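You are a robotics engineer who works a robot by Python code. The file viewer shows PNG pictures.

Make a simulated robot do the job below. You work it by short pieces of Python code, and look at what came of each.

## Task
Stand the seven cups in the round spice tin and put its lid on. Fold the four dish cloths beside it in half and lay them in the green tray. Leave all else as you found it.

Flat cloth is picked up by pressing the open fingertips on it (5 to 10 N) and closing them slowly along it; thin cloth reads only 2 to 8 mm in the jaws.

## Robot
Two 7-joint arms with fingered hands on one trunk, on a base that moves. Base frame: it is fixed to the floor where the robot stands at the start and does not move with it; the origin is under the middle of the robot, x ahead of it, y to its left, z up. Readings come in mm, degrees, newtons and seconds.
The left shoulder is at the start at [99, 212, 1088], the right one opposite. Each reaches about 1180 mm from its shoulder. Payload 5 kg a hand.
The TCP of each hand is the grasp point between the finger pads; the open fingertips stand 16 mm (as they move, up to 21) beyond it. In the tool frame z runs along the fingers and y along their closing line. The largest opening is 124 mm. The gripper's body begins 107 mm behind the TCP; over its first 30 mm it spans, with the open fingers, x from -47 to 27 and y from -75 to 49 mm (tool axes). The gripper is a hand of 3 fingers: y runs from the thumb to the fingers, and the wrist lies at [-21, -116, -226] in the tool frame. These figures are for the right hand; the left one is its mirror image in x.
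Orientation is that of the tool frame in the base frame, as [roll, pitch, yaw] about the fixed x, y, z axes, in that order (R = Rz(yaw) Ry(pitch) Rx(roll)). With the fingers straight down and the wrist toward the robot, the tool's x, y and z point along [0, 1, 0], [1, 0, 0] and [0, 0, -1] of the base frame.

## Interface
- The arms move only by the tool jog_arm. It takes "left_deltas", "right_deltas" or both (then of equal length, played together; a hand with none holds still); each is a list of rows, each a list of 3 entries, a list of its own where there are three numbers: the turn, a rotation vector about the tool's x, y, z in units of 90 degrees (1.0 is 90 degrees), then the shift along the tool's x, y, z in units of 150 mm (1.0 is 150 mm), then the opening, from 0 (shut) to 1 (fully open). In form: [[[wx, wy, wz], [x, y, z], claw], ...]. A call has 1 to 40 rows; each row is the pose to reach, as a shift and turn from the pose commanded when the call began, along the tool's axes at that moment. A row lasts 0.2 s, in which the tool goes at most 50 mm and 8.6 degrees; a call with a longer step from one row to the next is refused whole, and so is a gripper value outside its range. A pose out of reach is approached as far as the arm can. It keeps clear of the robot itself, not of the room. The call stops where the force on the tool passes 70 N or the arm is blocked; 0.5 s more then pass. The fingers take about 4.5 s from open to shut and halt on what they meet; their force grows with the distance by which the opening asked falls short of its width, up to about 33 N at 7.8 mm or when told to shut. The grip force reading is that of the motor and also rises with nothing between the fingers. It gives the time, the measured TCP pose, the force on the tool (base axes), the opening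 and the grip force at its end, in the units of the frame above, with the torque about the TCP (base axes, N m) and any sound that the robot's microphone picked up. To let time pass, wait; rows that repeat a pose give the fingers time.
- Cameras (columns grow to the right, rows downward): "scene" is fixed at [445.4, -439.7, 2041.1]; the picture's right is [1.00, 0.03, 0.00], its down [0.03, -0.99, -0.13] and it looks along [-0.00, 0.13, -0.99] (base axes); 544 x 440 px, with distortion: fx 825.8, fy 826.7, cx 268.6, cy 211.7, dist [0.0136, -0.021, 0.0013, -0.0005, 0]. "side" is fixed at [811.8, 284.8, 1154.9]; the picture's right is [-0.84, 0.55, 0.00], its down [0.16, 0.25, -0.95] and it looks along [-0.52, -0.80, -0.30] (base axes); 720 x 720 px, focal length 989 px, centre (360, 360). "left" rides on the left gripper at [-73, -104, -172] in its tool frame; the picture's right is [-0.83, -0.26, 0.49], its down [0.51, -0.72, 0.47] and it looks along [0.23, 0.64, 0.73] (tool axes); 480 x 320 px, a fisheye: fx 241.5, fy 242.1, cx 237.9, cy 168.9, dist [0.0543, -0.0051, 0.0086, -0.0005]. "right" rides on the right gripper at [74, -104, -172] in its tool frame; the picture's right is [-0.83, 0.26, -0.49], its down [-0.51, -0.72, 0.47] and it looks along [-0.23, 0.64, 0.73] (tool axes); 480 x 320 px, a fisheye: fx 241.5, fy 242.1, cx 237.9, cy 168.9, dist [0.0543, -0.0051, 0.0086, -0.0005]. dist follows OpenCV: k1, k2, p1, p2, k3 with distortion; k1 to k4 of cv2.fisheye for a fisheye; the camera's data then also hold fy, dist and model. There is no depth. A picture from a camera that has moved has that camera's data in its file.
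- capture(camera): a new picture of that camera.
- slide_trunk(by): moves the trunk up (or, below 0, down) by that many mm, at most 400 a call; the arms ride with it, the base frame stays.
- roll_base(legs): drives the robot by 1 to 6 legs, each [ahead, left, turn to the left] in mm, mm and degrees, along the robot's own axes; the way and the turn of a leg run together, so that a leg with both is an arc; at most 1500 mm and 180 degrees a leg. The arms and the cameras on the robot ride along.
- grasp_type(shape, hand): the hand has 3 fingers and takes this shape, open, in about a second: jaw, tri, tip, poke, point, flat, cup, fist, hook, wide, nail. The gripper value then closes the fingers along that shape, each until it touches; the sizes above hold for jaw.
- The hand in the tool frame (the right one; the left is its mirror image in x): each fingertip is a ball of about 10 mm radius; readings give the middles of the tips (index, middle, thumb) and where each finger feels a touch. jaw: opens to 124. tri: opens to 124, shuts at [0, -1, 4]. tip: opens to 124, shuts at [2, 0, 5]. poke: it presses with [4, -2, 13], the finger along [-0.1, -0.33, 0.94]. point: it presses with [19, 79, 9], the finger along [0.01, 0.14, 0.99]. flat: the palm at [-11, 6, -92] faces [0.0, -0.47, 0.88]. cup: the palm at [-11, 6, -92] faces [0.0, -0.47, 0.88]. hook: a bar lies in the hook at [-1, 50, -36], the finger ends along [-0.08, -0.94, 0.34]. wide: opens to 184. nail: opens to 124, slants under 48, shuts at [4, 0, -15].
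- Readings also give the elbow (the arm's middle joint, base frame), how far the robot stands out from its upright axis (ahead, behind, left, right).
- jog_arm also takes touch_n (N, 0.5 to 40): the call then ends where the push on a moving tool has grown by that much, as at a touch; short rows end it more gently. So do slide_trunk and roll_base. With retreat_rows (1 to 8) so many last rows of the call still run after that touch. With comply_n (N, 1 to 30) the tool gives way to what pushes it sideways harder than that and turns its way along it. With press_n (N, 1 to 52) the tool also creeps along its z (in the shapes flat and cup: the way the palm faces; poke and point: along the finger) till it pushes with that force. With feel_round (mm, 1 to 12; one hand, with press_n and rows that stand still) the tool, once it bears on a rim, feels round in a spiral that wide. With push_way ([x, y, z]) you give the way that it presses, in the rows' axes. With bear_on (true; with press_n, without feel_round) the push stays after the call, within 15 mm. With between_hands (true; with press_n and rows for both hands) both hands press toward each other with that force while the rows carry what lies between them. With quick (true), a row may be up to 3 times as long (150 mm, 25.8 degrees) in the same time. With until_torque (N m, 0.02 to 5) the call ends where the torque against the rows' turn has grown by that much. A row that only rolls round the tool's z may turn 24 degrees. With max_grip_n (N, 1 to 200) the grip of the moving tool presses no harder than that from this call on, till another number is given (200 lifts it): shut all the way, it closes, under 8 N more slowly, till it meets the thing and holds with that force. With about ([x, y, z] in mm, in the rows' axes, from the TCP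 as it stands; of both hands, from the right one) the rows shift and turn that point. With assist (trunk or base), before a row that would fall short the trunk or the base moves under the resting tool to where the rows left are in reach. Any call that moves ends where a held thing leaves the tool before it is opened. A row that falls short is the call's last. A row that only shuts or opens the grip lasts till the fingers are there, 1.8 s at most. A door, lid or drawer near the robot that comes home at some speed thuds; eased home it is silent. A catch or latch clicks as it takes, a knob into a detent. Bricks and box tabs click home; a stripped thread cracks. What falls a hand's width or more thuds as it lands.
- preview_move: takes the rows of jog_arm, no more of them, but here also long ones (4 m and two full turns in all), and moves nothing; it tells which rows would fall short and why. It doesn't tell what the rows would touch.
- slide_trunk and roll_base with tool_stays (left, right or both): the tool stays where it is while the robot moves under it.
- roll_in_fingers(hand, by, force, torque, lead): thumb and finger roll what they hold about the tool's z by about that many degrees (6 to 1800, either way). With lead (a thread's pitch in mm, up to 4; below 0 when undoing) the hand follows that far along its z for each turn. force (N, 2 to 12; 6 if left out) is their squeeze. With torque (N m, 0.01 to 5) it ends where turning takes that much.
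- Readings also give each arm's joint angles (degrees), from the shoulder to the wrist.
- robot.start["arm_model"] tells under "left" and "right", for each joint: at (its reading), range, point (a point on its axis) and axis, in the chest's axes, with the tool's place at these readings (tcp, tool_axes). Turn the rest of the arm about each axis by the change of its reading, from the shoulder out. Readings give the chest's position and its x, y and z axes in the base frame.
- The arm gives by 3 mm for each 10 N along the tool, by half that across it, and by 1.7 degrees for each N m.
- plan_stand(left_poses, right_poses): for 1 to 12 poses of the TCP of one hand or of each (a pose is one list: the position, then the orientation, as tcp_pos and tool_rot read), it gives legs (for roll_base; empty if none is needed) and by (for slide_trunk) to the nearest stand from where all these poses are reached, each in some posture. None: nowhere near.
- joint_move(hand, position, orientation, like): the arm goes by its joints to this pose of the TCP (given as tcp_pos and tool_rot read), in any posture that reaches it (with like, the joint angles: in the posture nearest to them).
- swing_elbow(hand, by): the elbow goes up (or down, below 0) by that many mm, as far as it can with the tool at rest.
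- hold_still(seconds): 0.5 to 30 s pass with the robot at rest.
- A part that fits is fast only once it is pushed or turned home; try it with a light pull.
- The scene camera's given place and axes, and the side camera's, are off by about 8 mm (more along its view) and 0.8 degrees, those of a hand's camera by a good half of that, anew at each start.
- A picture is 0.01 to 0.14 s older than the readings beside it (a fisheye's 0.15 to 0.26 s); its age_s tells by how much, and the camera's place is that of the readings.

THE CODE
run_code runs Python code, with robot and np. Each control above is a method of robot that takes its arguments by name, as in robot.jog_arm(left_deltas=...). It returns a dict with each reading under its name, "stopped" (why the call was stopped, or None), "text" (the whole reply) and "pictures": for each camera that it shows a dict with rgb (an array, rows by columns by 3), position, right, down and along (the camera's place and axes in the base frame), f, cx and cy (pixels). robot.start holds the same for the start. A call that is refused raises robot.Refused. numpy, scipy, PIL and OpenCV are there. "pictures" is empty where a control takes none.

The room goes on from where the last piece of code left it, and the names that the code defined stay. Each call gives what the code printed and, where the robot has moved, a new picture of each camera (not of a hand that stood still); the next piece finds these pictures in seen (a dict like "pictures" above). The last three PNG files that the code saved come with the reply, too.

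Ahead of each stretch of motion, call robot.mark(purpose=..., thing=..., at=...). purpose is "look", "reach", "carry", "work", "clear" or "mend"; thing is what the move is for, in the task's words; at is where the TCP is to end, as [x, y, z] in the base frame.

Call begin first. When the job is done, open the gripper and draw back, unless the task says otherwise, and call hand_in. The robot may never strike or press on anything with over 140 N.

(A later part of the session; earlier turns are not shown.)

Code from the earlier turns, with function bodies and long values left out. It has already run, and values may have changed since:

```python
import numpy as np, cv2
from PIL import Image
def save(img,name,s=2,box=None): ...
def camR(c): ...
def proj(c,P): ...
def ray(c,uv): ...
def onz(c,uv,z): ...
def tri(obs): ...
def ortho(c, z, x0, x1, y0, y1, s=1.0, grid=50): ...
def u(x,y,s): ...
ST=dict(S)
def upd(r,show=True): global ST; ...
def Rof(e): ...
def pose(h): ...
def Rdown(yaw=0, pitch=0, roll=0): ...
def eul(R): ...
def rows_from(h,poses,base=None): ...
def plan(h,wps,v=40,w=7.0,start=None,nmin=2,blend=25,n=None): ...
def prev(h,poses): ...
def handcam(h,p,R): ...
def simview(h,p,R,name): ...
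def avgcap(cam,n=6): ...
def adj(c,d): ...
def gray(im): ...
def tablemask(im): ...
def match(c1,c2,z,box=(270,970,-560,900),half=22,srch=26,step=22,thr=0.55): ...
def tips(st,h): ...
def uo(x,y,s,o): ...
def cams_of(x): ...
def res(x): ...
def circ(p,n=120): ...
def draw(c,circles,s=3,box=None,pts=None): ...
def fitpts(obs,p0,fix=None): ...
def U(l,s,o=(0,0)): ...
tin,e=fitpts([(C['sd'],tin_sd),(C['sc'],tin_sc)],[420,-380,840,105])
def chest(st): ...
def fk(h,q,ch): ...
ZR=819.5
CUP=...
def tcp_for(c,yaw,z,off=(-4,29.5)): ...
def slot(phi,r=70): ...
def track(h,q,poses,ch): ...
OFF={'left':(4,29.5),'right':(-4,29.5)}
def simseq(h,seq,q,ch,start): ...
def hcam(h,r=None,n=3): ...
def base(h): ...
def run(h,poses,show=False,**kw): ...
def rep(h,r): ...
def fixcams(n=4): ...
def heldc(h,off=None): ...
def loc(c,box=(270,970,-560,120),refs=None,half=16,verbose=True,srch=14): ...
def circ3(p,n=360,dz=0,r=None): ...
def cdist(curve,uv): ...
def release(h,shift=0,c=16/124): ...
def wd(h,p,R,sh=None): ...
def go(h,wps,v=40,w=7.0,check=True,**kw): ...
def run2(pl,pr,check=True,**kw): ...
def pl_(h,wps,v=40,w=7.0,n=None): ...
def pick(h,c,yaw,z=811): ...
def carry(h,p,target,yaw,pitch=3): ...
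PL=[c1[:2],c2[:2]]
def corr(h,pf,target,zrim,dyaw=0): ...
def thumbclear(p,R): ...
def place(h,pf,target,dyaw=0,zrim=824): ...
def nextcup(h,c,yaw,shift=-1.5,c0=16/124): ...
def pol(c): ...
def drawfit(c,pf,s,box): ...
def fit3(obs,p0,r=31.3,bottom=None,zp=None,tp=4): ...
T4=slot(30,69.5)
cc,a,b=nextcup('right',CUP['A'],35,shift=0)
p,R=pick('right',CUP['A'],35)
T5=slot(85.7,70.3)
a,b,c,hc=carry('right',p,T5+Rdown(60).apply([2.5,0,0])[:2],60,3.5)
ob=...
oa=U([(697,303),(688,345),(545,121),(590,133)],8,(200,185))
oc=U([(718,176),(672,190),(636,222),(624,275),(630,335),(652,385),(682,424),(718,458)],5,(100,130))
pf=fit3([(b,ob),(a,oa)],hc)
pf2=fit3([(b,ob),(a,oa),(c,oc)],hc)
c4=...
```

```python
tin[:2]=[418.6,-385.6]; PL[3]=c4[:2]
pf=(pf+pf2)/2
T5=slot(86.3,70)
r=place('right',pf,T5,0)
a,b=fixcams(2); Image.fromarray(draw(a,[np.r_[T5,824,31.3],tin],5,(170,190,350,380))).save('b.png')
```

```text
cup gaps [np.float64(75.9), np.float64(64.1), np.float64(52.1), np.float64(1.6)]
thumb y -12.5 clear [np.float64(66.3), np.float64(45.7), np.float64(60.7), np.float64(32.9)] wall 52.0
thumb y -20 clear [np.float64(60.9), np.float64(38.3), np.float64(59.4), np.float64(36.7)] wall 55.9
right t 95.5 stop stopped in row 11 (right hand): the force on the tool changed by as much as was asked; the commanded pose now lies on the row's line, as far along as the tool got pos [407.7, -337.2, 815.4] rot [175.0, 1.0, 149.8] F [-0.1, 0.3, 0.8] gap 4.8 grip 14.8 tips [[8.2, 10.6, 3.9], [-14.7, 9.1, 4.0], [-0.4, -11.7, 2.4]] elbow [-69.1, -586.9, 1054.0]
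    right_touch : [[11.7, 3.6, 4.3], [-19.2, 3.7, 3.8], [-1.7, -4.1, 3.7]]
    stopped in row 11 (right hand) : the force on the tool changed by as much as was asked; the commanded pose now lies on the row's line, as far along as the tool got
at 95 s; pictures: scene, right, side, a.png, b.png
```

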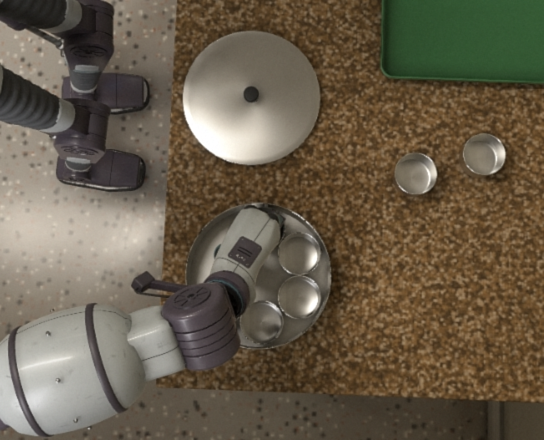

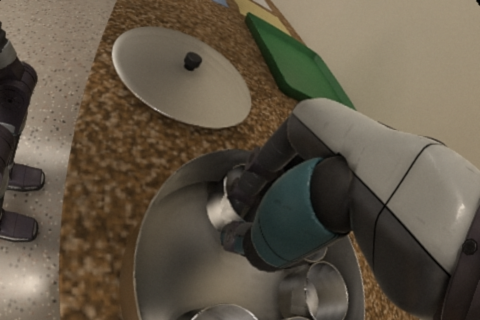

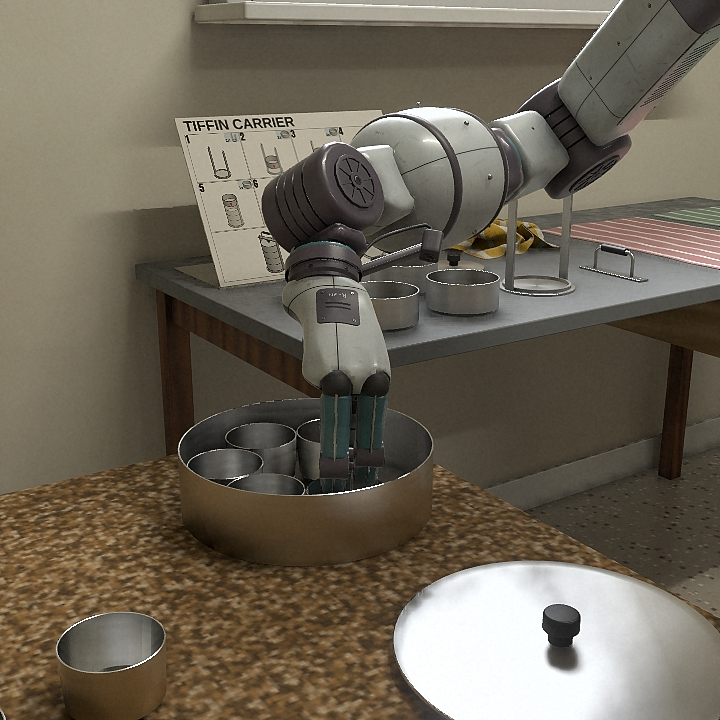

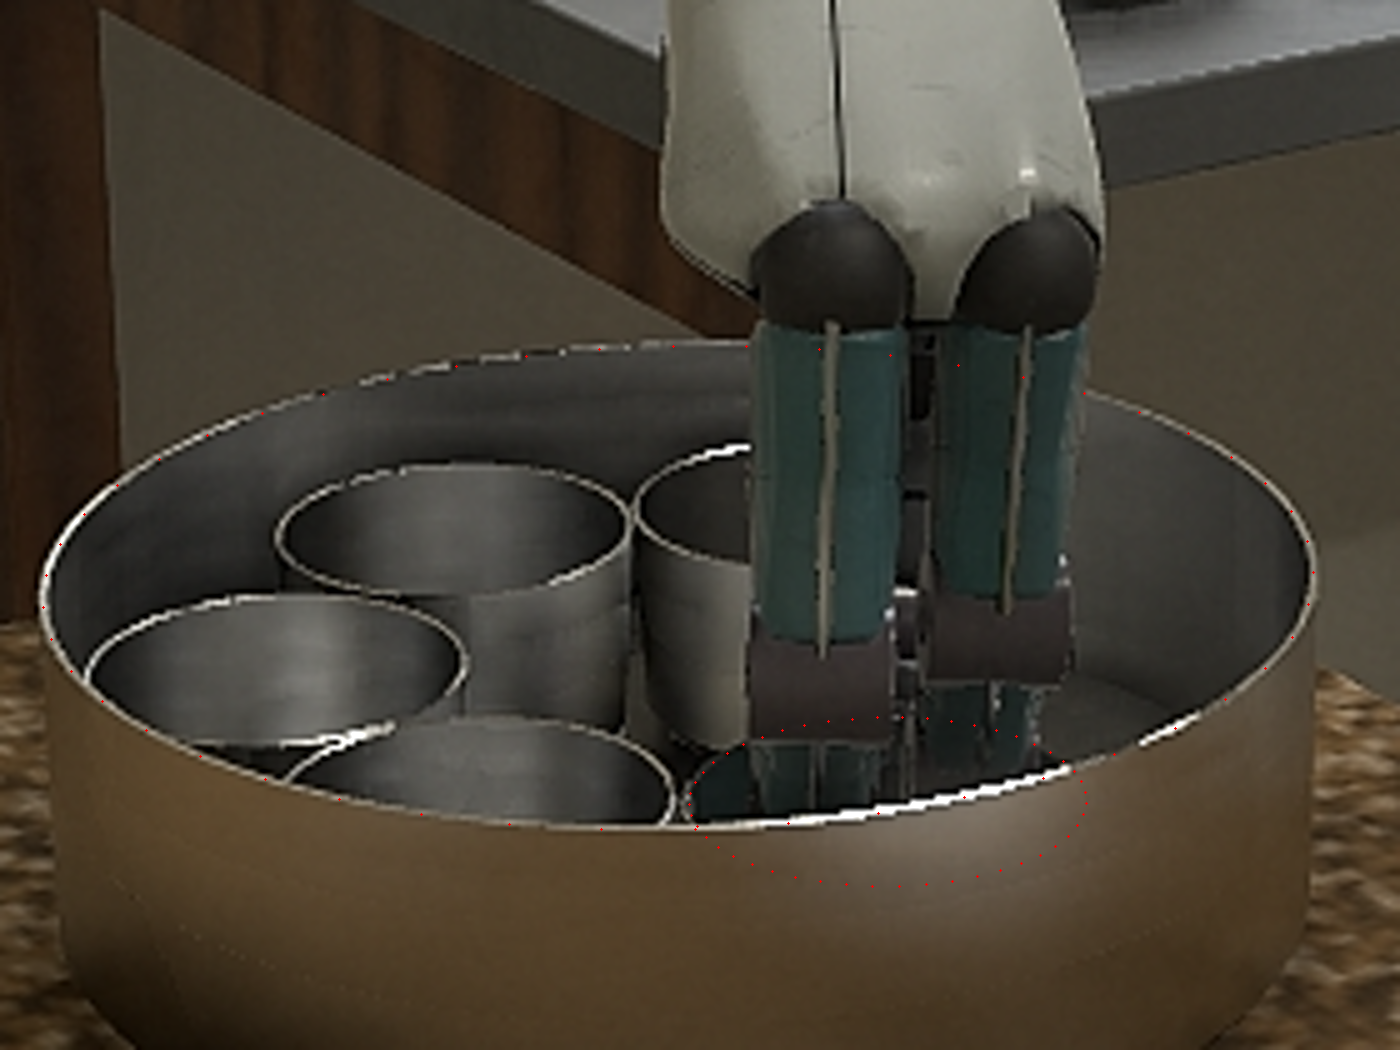

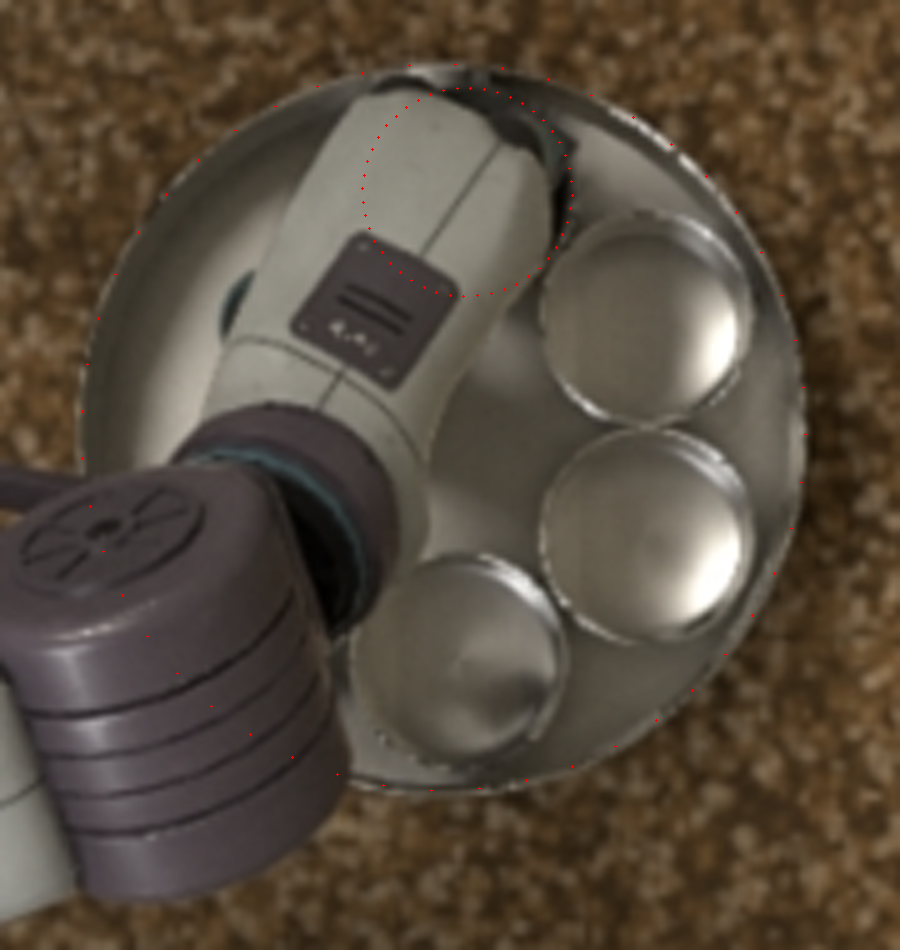

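```python
cc,a,b=nextcup('right',CUP['B'],65,shift=0)
Image.fromarray(draw(cc,[np.r_[CUP['B'],ZR,31.3]],4,(130,100,350,320),pts=tips(ST,'right'))).save('a.png')
Image.fromarray(draw(a,[np.r_[T5,824,31.3],tin],5,(170,190,350,380))).save('b.png')
Image.fromarray(draw(b,[np.r_[T5,824,31.3],tin],5,(170,380,450,540))).save('c.png')
```

```text
right t 97.4 stop None pos [407.8, -337.2, 815.2] rot [175.0, 1.0, 149.8] F [0.1, 0.2, -0.2] gap 18.6 grip 0.1 tips [[7.6, 17.6, 3.6], [-15.2, 16.3, 5.4], [-0.5, -19.2, 2.8]] elbow [-69.1, -586.9, 1054.0]
    left_mean force : [-0.09, 0.02, -0.09]
    right_mean force : [0.1, 0.15, 0.25]
right t 100.3 stop None pos [636.7, -247.2, 844.2] rot [179.8, -0.2, 155.2] F [-0.2, 0.0, -0.2] gap 20.6 grip 0.0 tips [[8.3, 19.9, 5.2], [-15.0, 19.7, 5.2], [-0.4, -20.8, 2.9]] elbow [199.1, -518.0, 998.1]
at 100 s; pictures: scene, right, side, a.png, b.png, c.png
```

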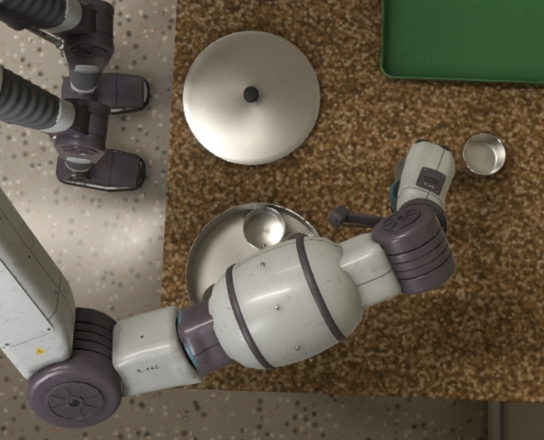

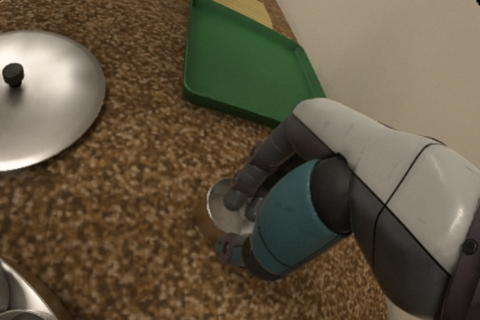

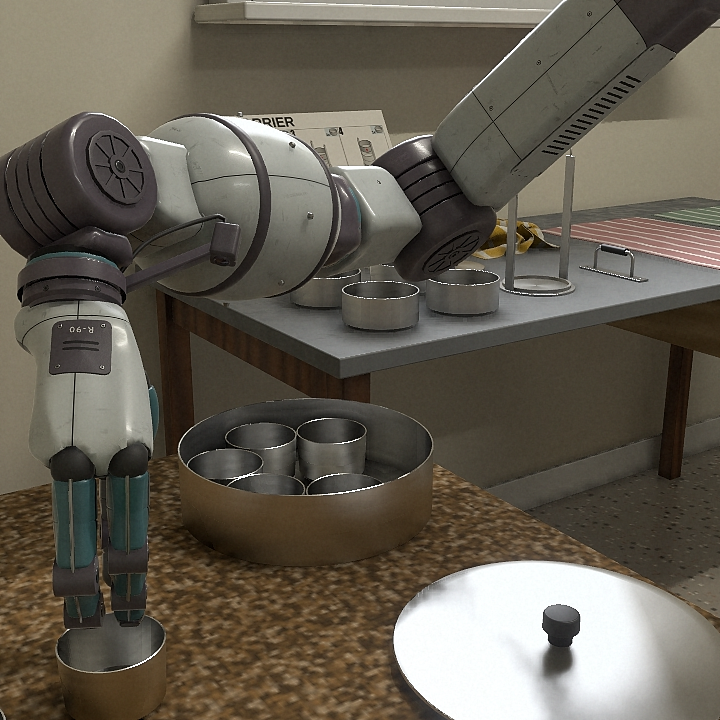

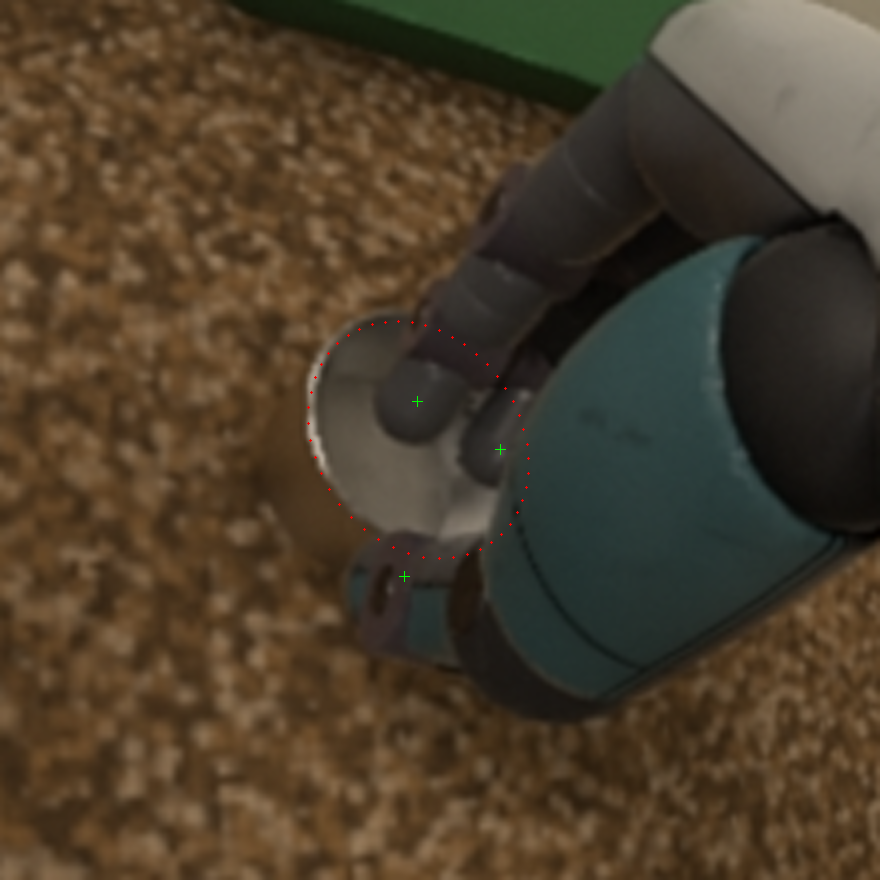

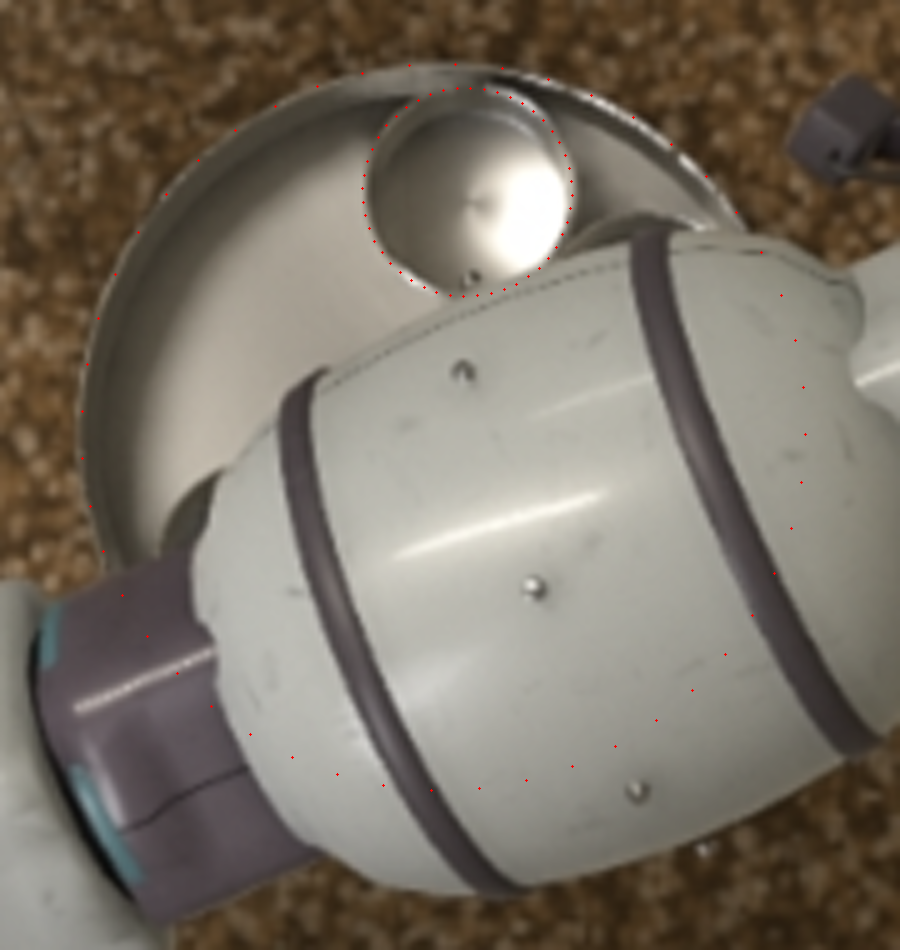

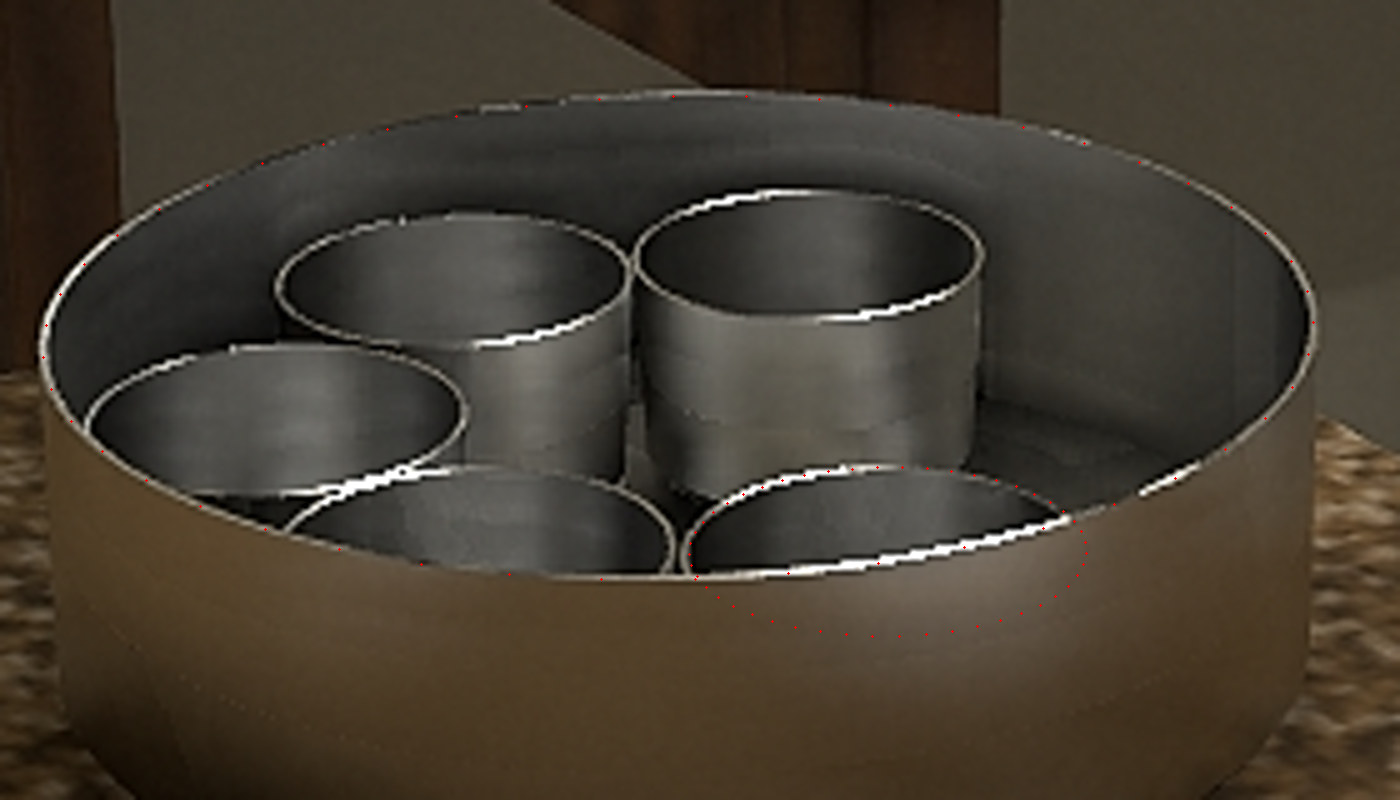

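```python
PL.append(T5+[0.6,0.3])
p,R=pick('right',CUP['B']+[0.7,1],65)
T6=slot(141.6,70)
a,b,c,hc=carry('right',p,T6+Rdown(120).apply([3,-2,0])[:2],120,4)
Image.fromarray(draw(a,[hc,tin],8,(170,190,300,300))).save('c.png')
```

```text
right t 102.3 stop None pos [637.1, -246.6, 810.8] rot [179.7, -0.2, 155.2] F [-0.4, 0.0, 0.0] gap 20.6 grip 0.1 tips [[8.3, 19.9, 5.2], [-15.0, 19.7, 5.2], [-0.4, -20.8, 2.9]] elbow [193.9, -511.3, 988.9]
right t 103.9 stop None pos [637.1, -246.6, 811.0] rot [179.7, -0.2, 155.1] F [-0.3, 0.0, 0.5] gap 2.5 grip 15.1 tips [[9.2, 7.0, 5.4], [-15.1, 9.6, 3.8], [-0.1, -13.5, 3.2]] elbow [193.9, -511.3, 988.9]
    left_mean force : [0.19, 0.1, 0.04]
    right_mean force : [-0.11, 0.08, 0.22]
    right_touch : [[11.4, 1.2, 5.3], [-20.0, 5.3, 5.8], [1.3, -4.9, 2.5]]
right t 107.1 stop None pos [373.5, -366.4, 880.2] rot [175.7, 0.1, -149.7] F [0.0, 0.1, -0.6] gap 2.2 grip 15.2 tips [[8.8, 8.2, 4.8], [-15.3, 11.0, 5.2], [-0.1, -13.5, 3.2]] elbow [50.9, -644.1, 1123.2]
    right_touch : [[11.8, 1.3, 5.1], [-20.1, 5.3, 4.7], [1.6, -5.2, 3.2]]
[ 361.5 -345.9  889.    31.3]
loc n 112 dpos [-1.9  3.7 -0.8] drot [1.09, -0.09, -0.05] rms 0.08
loc n 127 dpos [-0.2  0.3  0.1] drot [0.07, 0.03, 0.03] rms 0.07
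at 107 s; pictures: scene, right, side, a.png, b.png, c.png
```

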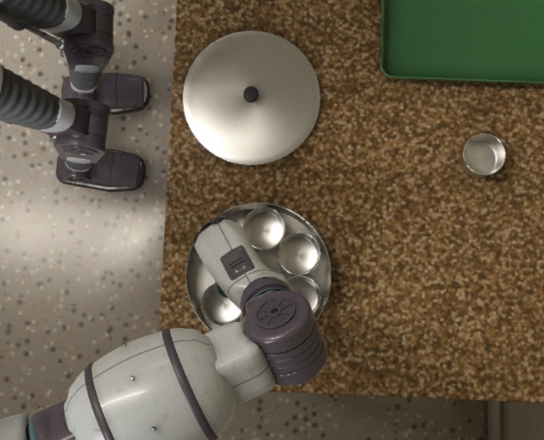

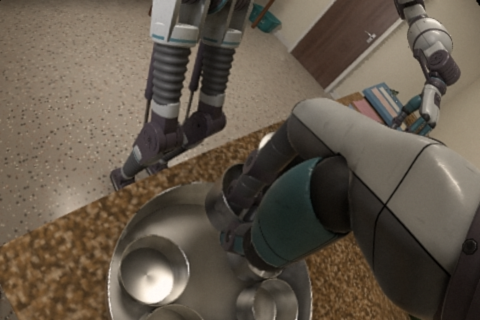

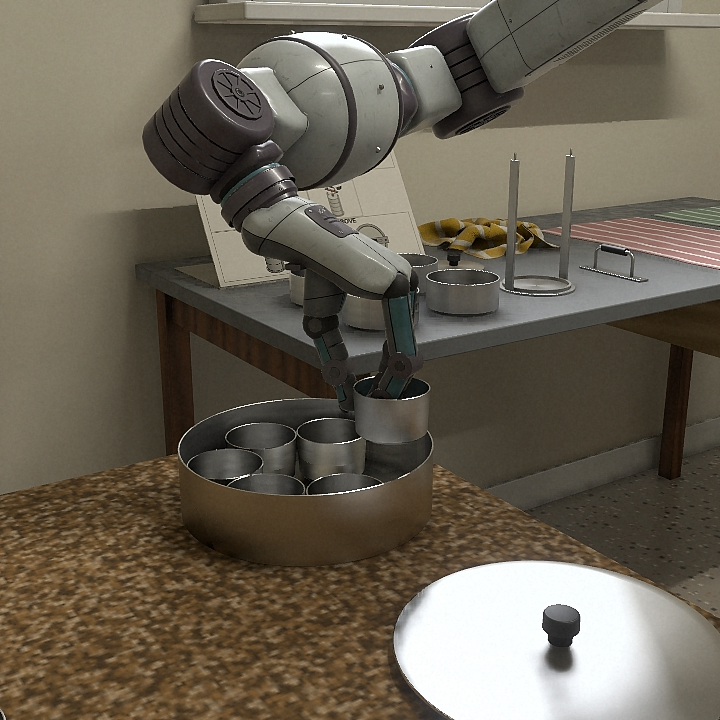

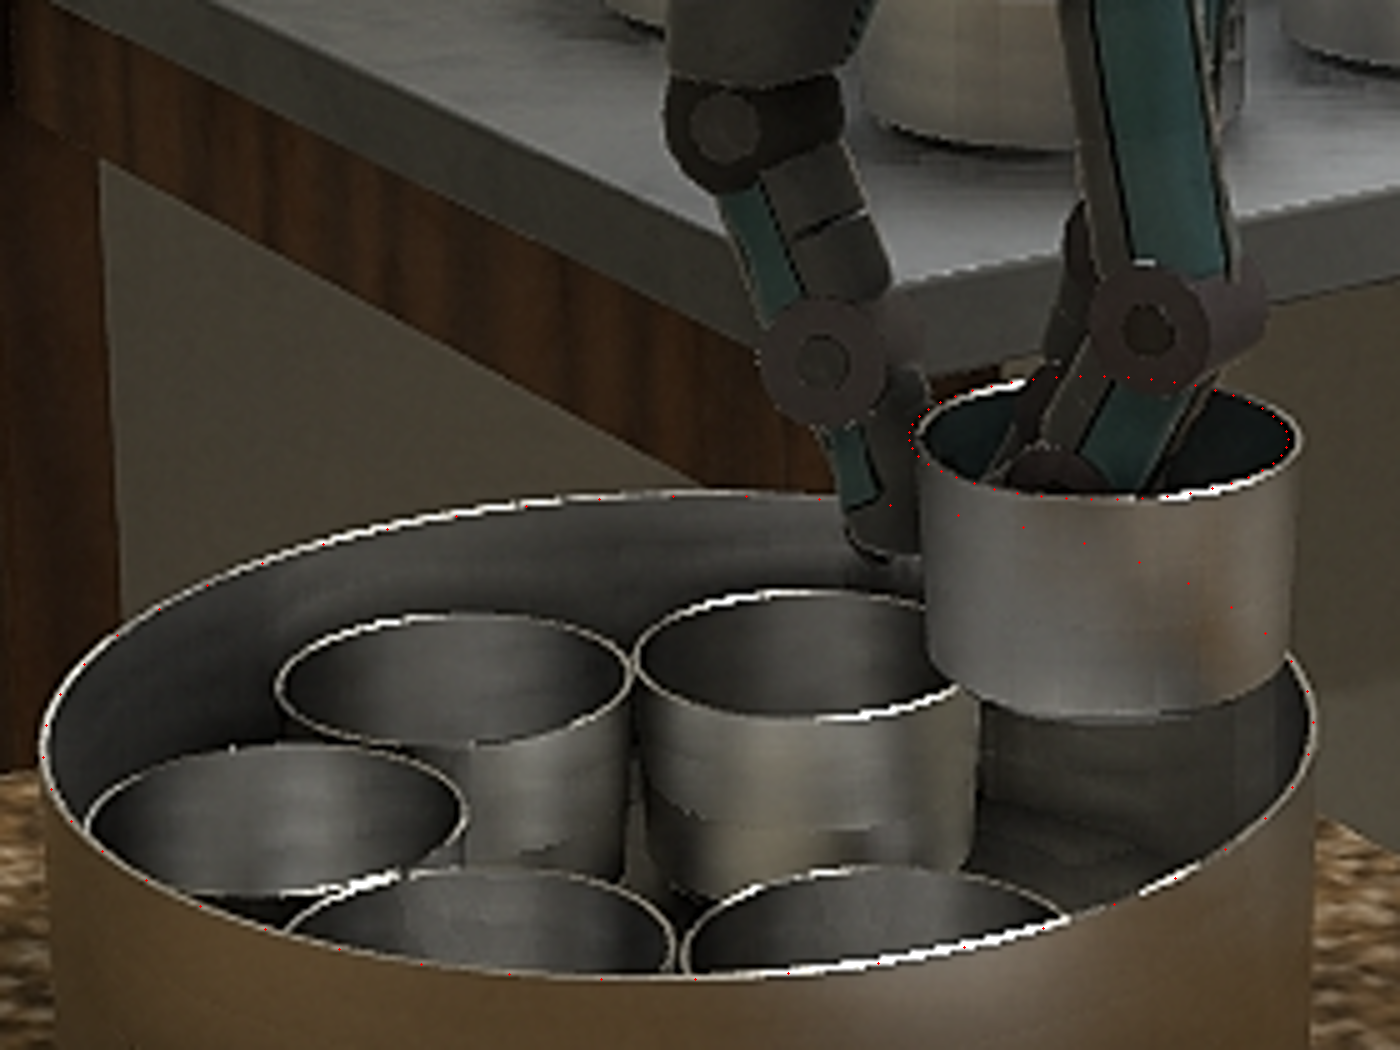

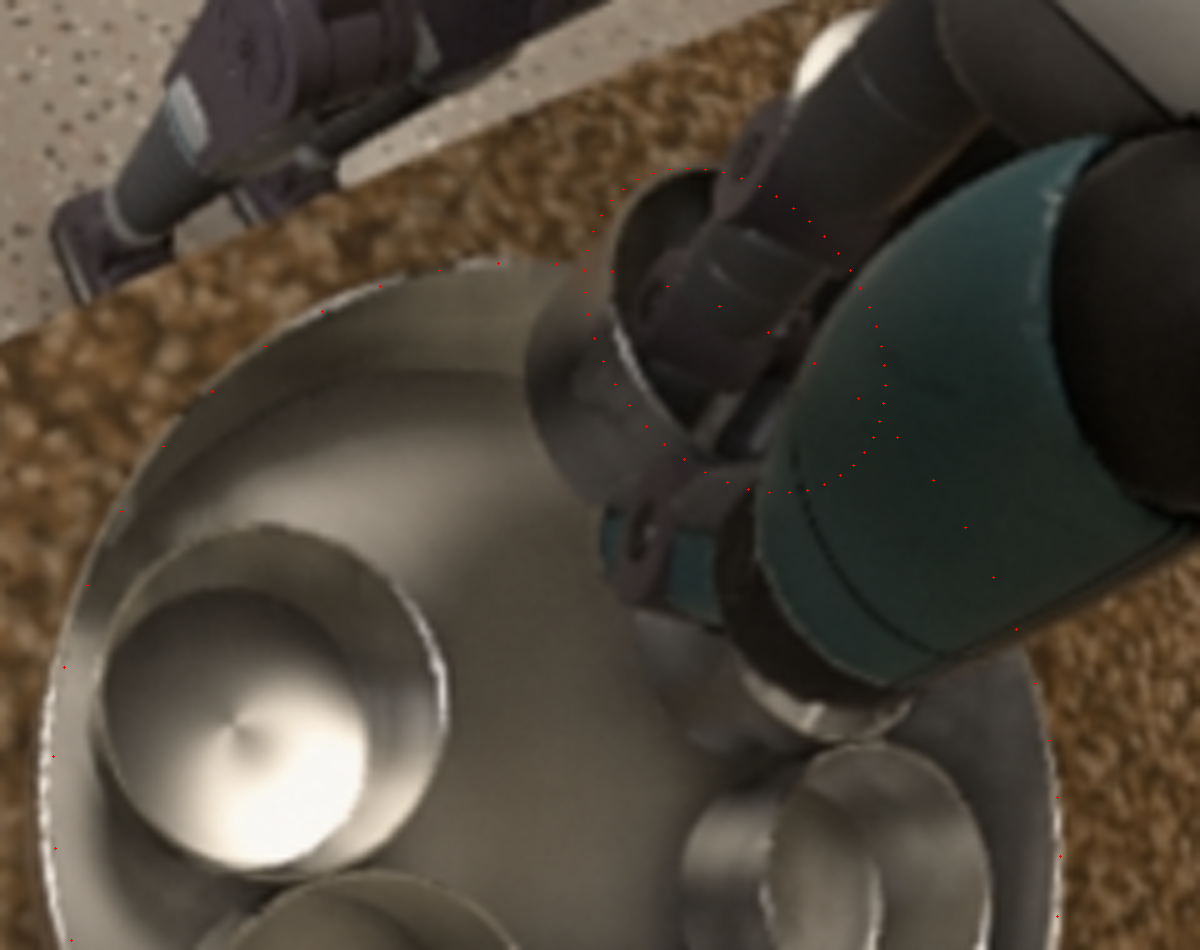

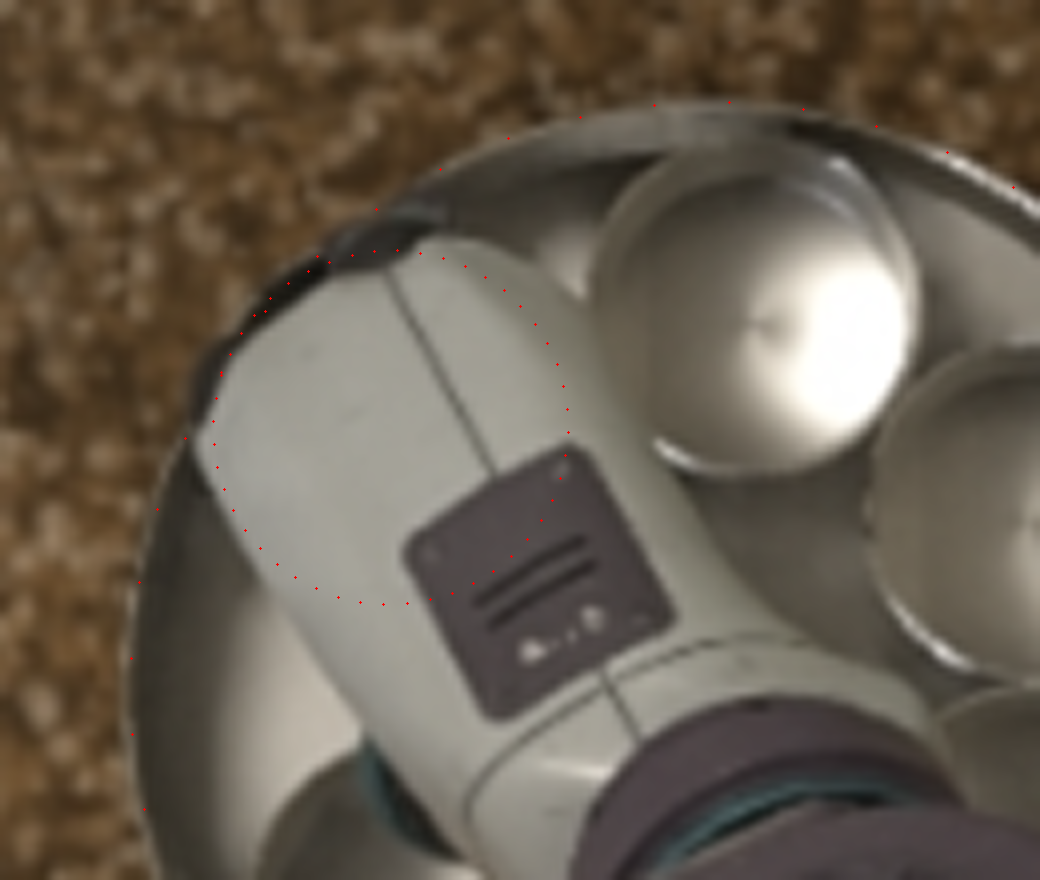

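```python
ob=U([(917,437),(935,410),(975,392),(1020,381),(940,467),(1000,488),(1090,498),(1180,497),(1250,480),(1290,458),(1298,438),(1275,411),(1225,392)],5,(170,300))
oc=U([(712,169),(668,178),(630,210),(611,265),(615,330),(638,378),(668,418),(700,448)],5,(100,130))
pf=fit3([(b,ob),(c,oc)],hc); _=fit3([(b,ob)],hc,zp=(889,0.1))
print('tool frame',pose('right')[1].inv().apply(pf[:3]-pose('right')[0]),T6)
```

```text
rim [ 363.1 -341.9  890.2    0.3   -0.4   31.3] bottom [ 363.4 -341.7  850.7] rms 0.99
rim [ 360.3 -344.9  889.    -0.1   -0.2   31.3] bottom [ 360.4 -344.9  849.5] rms 0.31
tool frame [-3.4 27.  -8. ] [ 363.7 -342.1]
at 107 s; pictures: none, as the robot has not moved
```

```python
pf[:3]=[362.7,-342.0,890.2]
r=place('right',pf,T6,3)
```

```text
cup gaps [np.float64(65.0), np.float64(23.8), np.float64(74.1), np.float64(50.5), np.float64(2.0)]
thumb y -12.5 clear [np.float64(46.6), np.float64(13.3), np.float64(61.6), np.float64(54.3), np.float64(29.7)] wall 56.2
thumb y -20 clear [np.float64(39.1), np.float64(8.9), np.float64(55.5), np.float64(52.2), np.float64(33.0)] wall 61.4
right t 110.8 stop stopped in row 11 (right hand): the force on the tool changed by as much as was asked; the commanded pose now lies on the row's line, as far along as the tool got pos [376.4, -365.9, 814.5] rot [175.6, -0.4, -146.9] F [-0.2, 0.2, 1.1] gap 2.5 grip 14.6 tips [[8.8, 8.2, 4.8], [-16.7, 10.0, 4.1], [-0.1, -13.5, 3.2]] elbow [58.9, -624.0, 1087.0]
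    right_touch : [[11.9, 0.7, 5.1], [-20.9, 5.4, 5.7], [0.8, -5.3, 3.4]]
    stopped in row 11 (right hand) : the force on the tool changed by as much as was asked; the commanded pose now lies on the row's line, as far along as the tool got
at 111 s; pictures: scene, right, side, a.png
```

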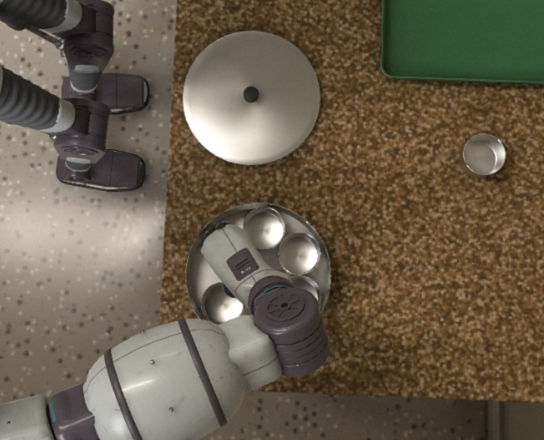

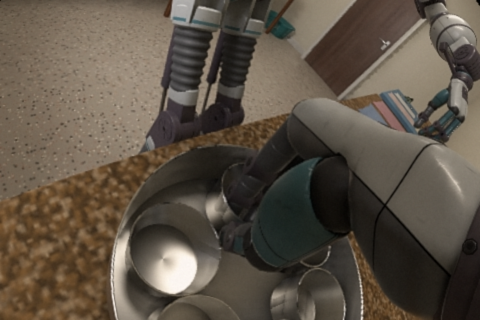

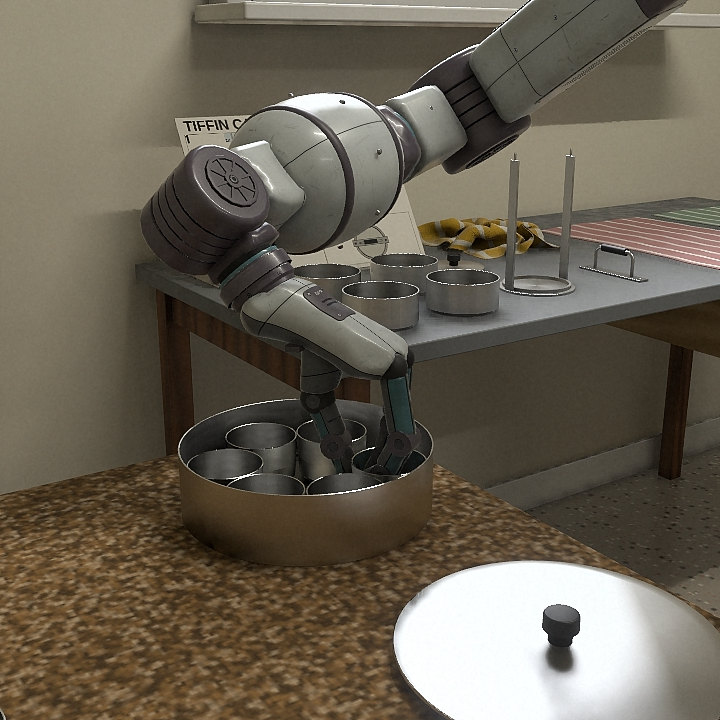

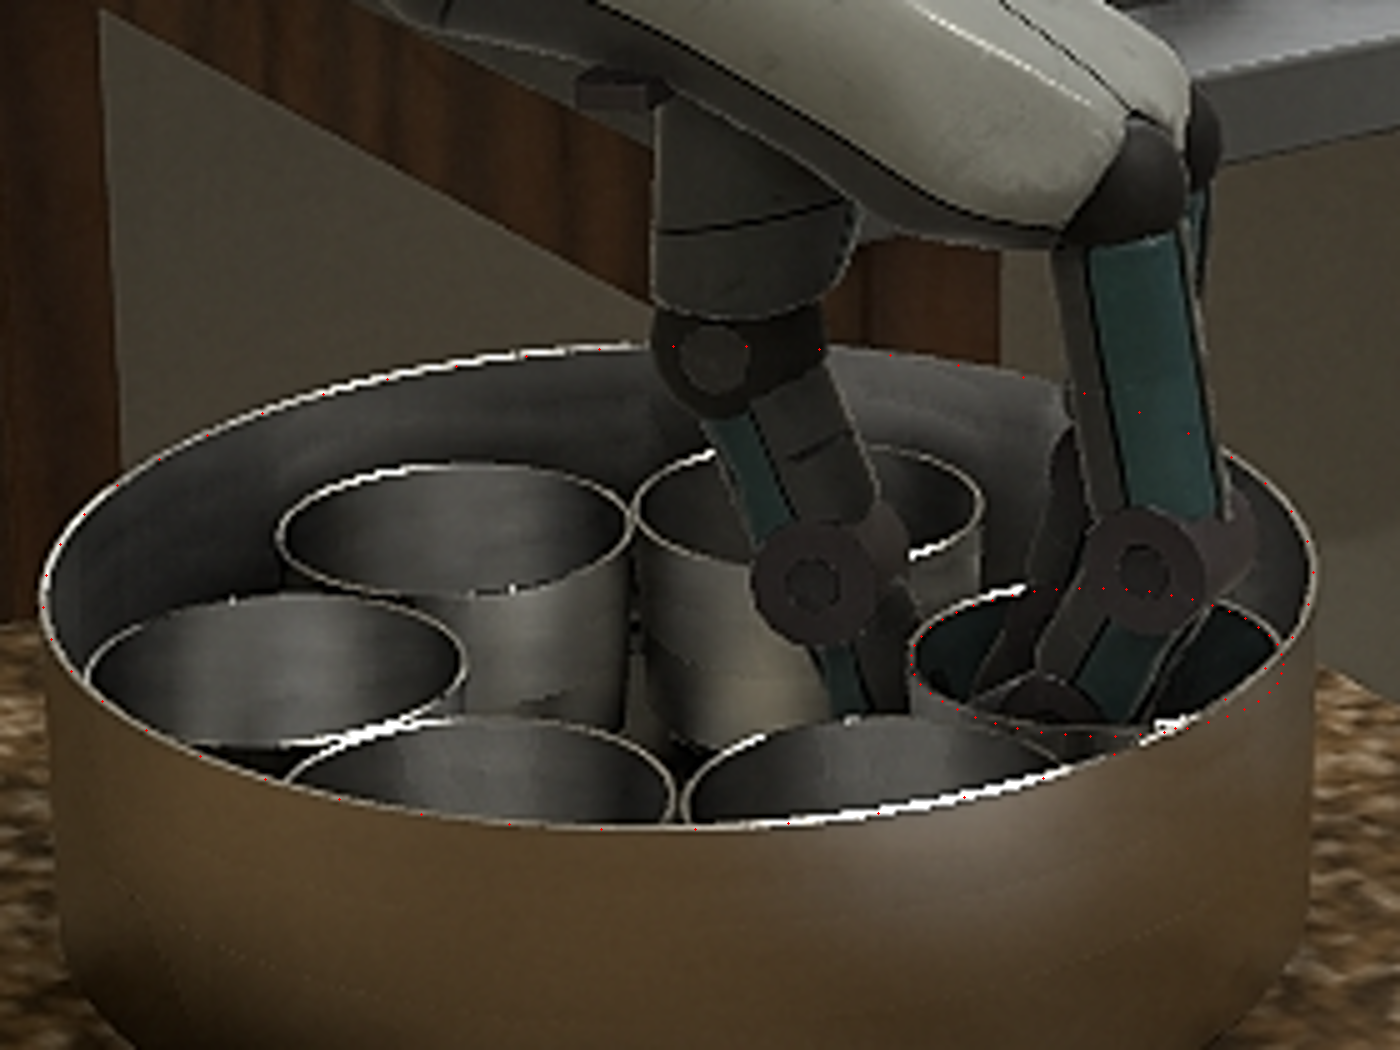

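```python
cc,a,b=nextcup('right',CUP['C'],30,shift=0)
Image.fromarray(draw(cc,[np.r_[CUP['C'],ZR,31.3]],4,(130,100,350,320),pts=tips(ST,'right'))).save('a.png')
Image.fromarray(draw(b,[np.r_[k,824,31.3] for k in PL+[T6]]+[tin],5,(170,380,450,540))).save('c.png')
```

```text
right t 112.3 stop None pos [376.4, -366.0, 814.2] rot [175.7, -0.4, -146.9] F [-0.1, -0.2, 0.1] gap 17.7 grip 0.1 tips [[8.6, 19.0, 5.0], [-16.6, 17.5, 3.4], [0.6, -18.9, 2.9]] elbow [58.9, -624.0, 1087.0]
    left_mean force : [0.03, 0.04, -0.04]
    right_mean force : [-0.17, 0.03, 0.52]
right t 116.7 stop None pos [729.0, -201.6, 844.4] rot [-179.9, 0.1, 120.0] F [-0.2, 0.0, 0.0] gap 22.2 grip 0.1 tips [[7.6, 19.9, 4.5], [-16.1, 20.4, 4.0], [-0.7, -21.9, 3.0]] elbow [242.9, -446.8, 965.9]
at 117 s; pictures: scene, right, side, a.png, c.png
```

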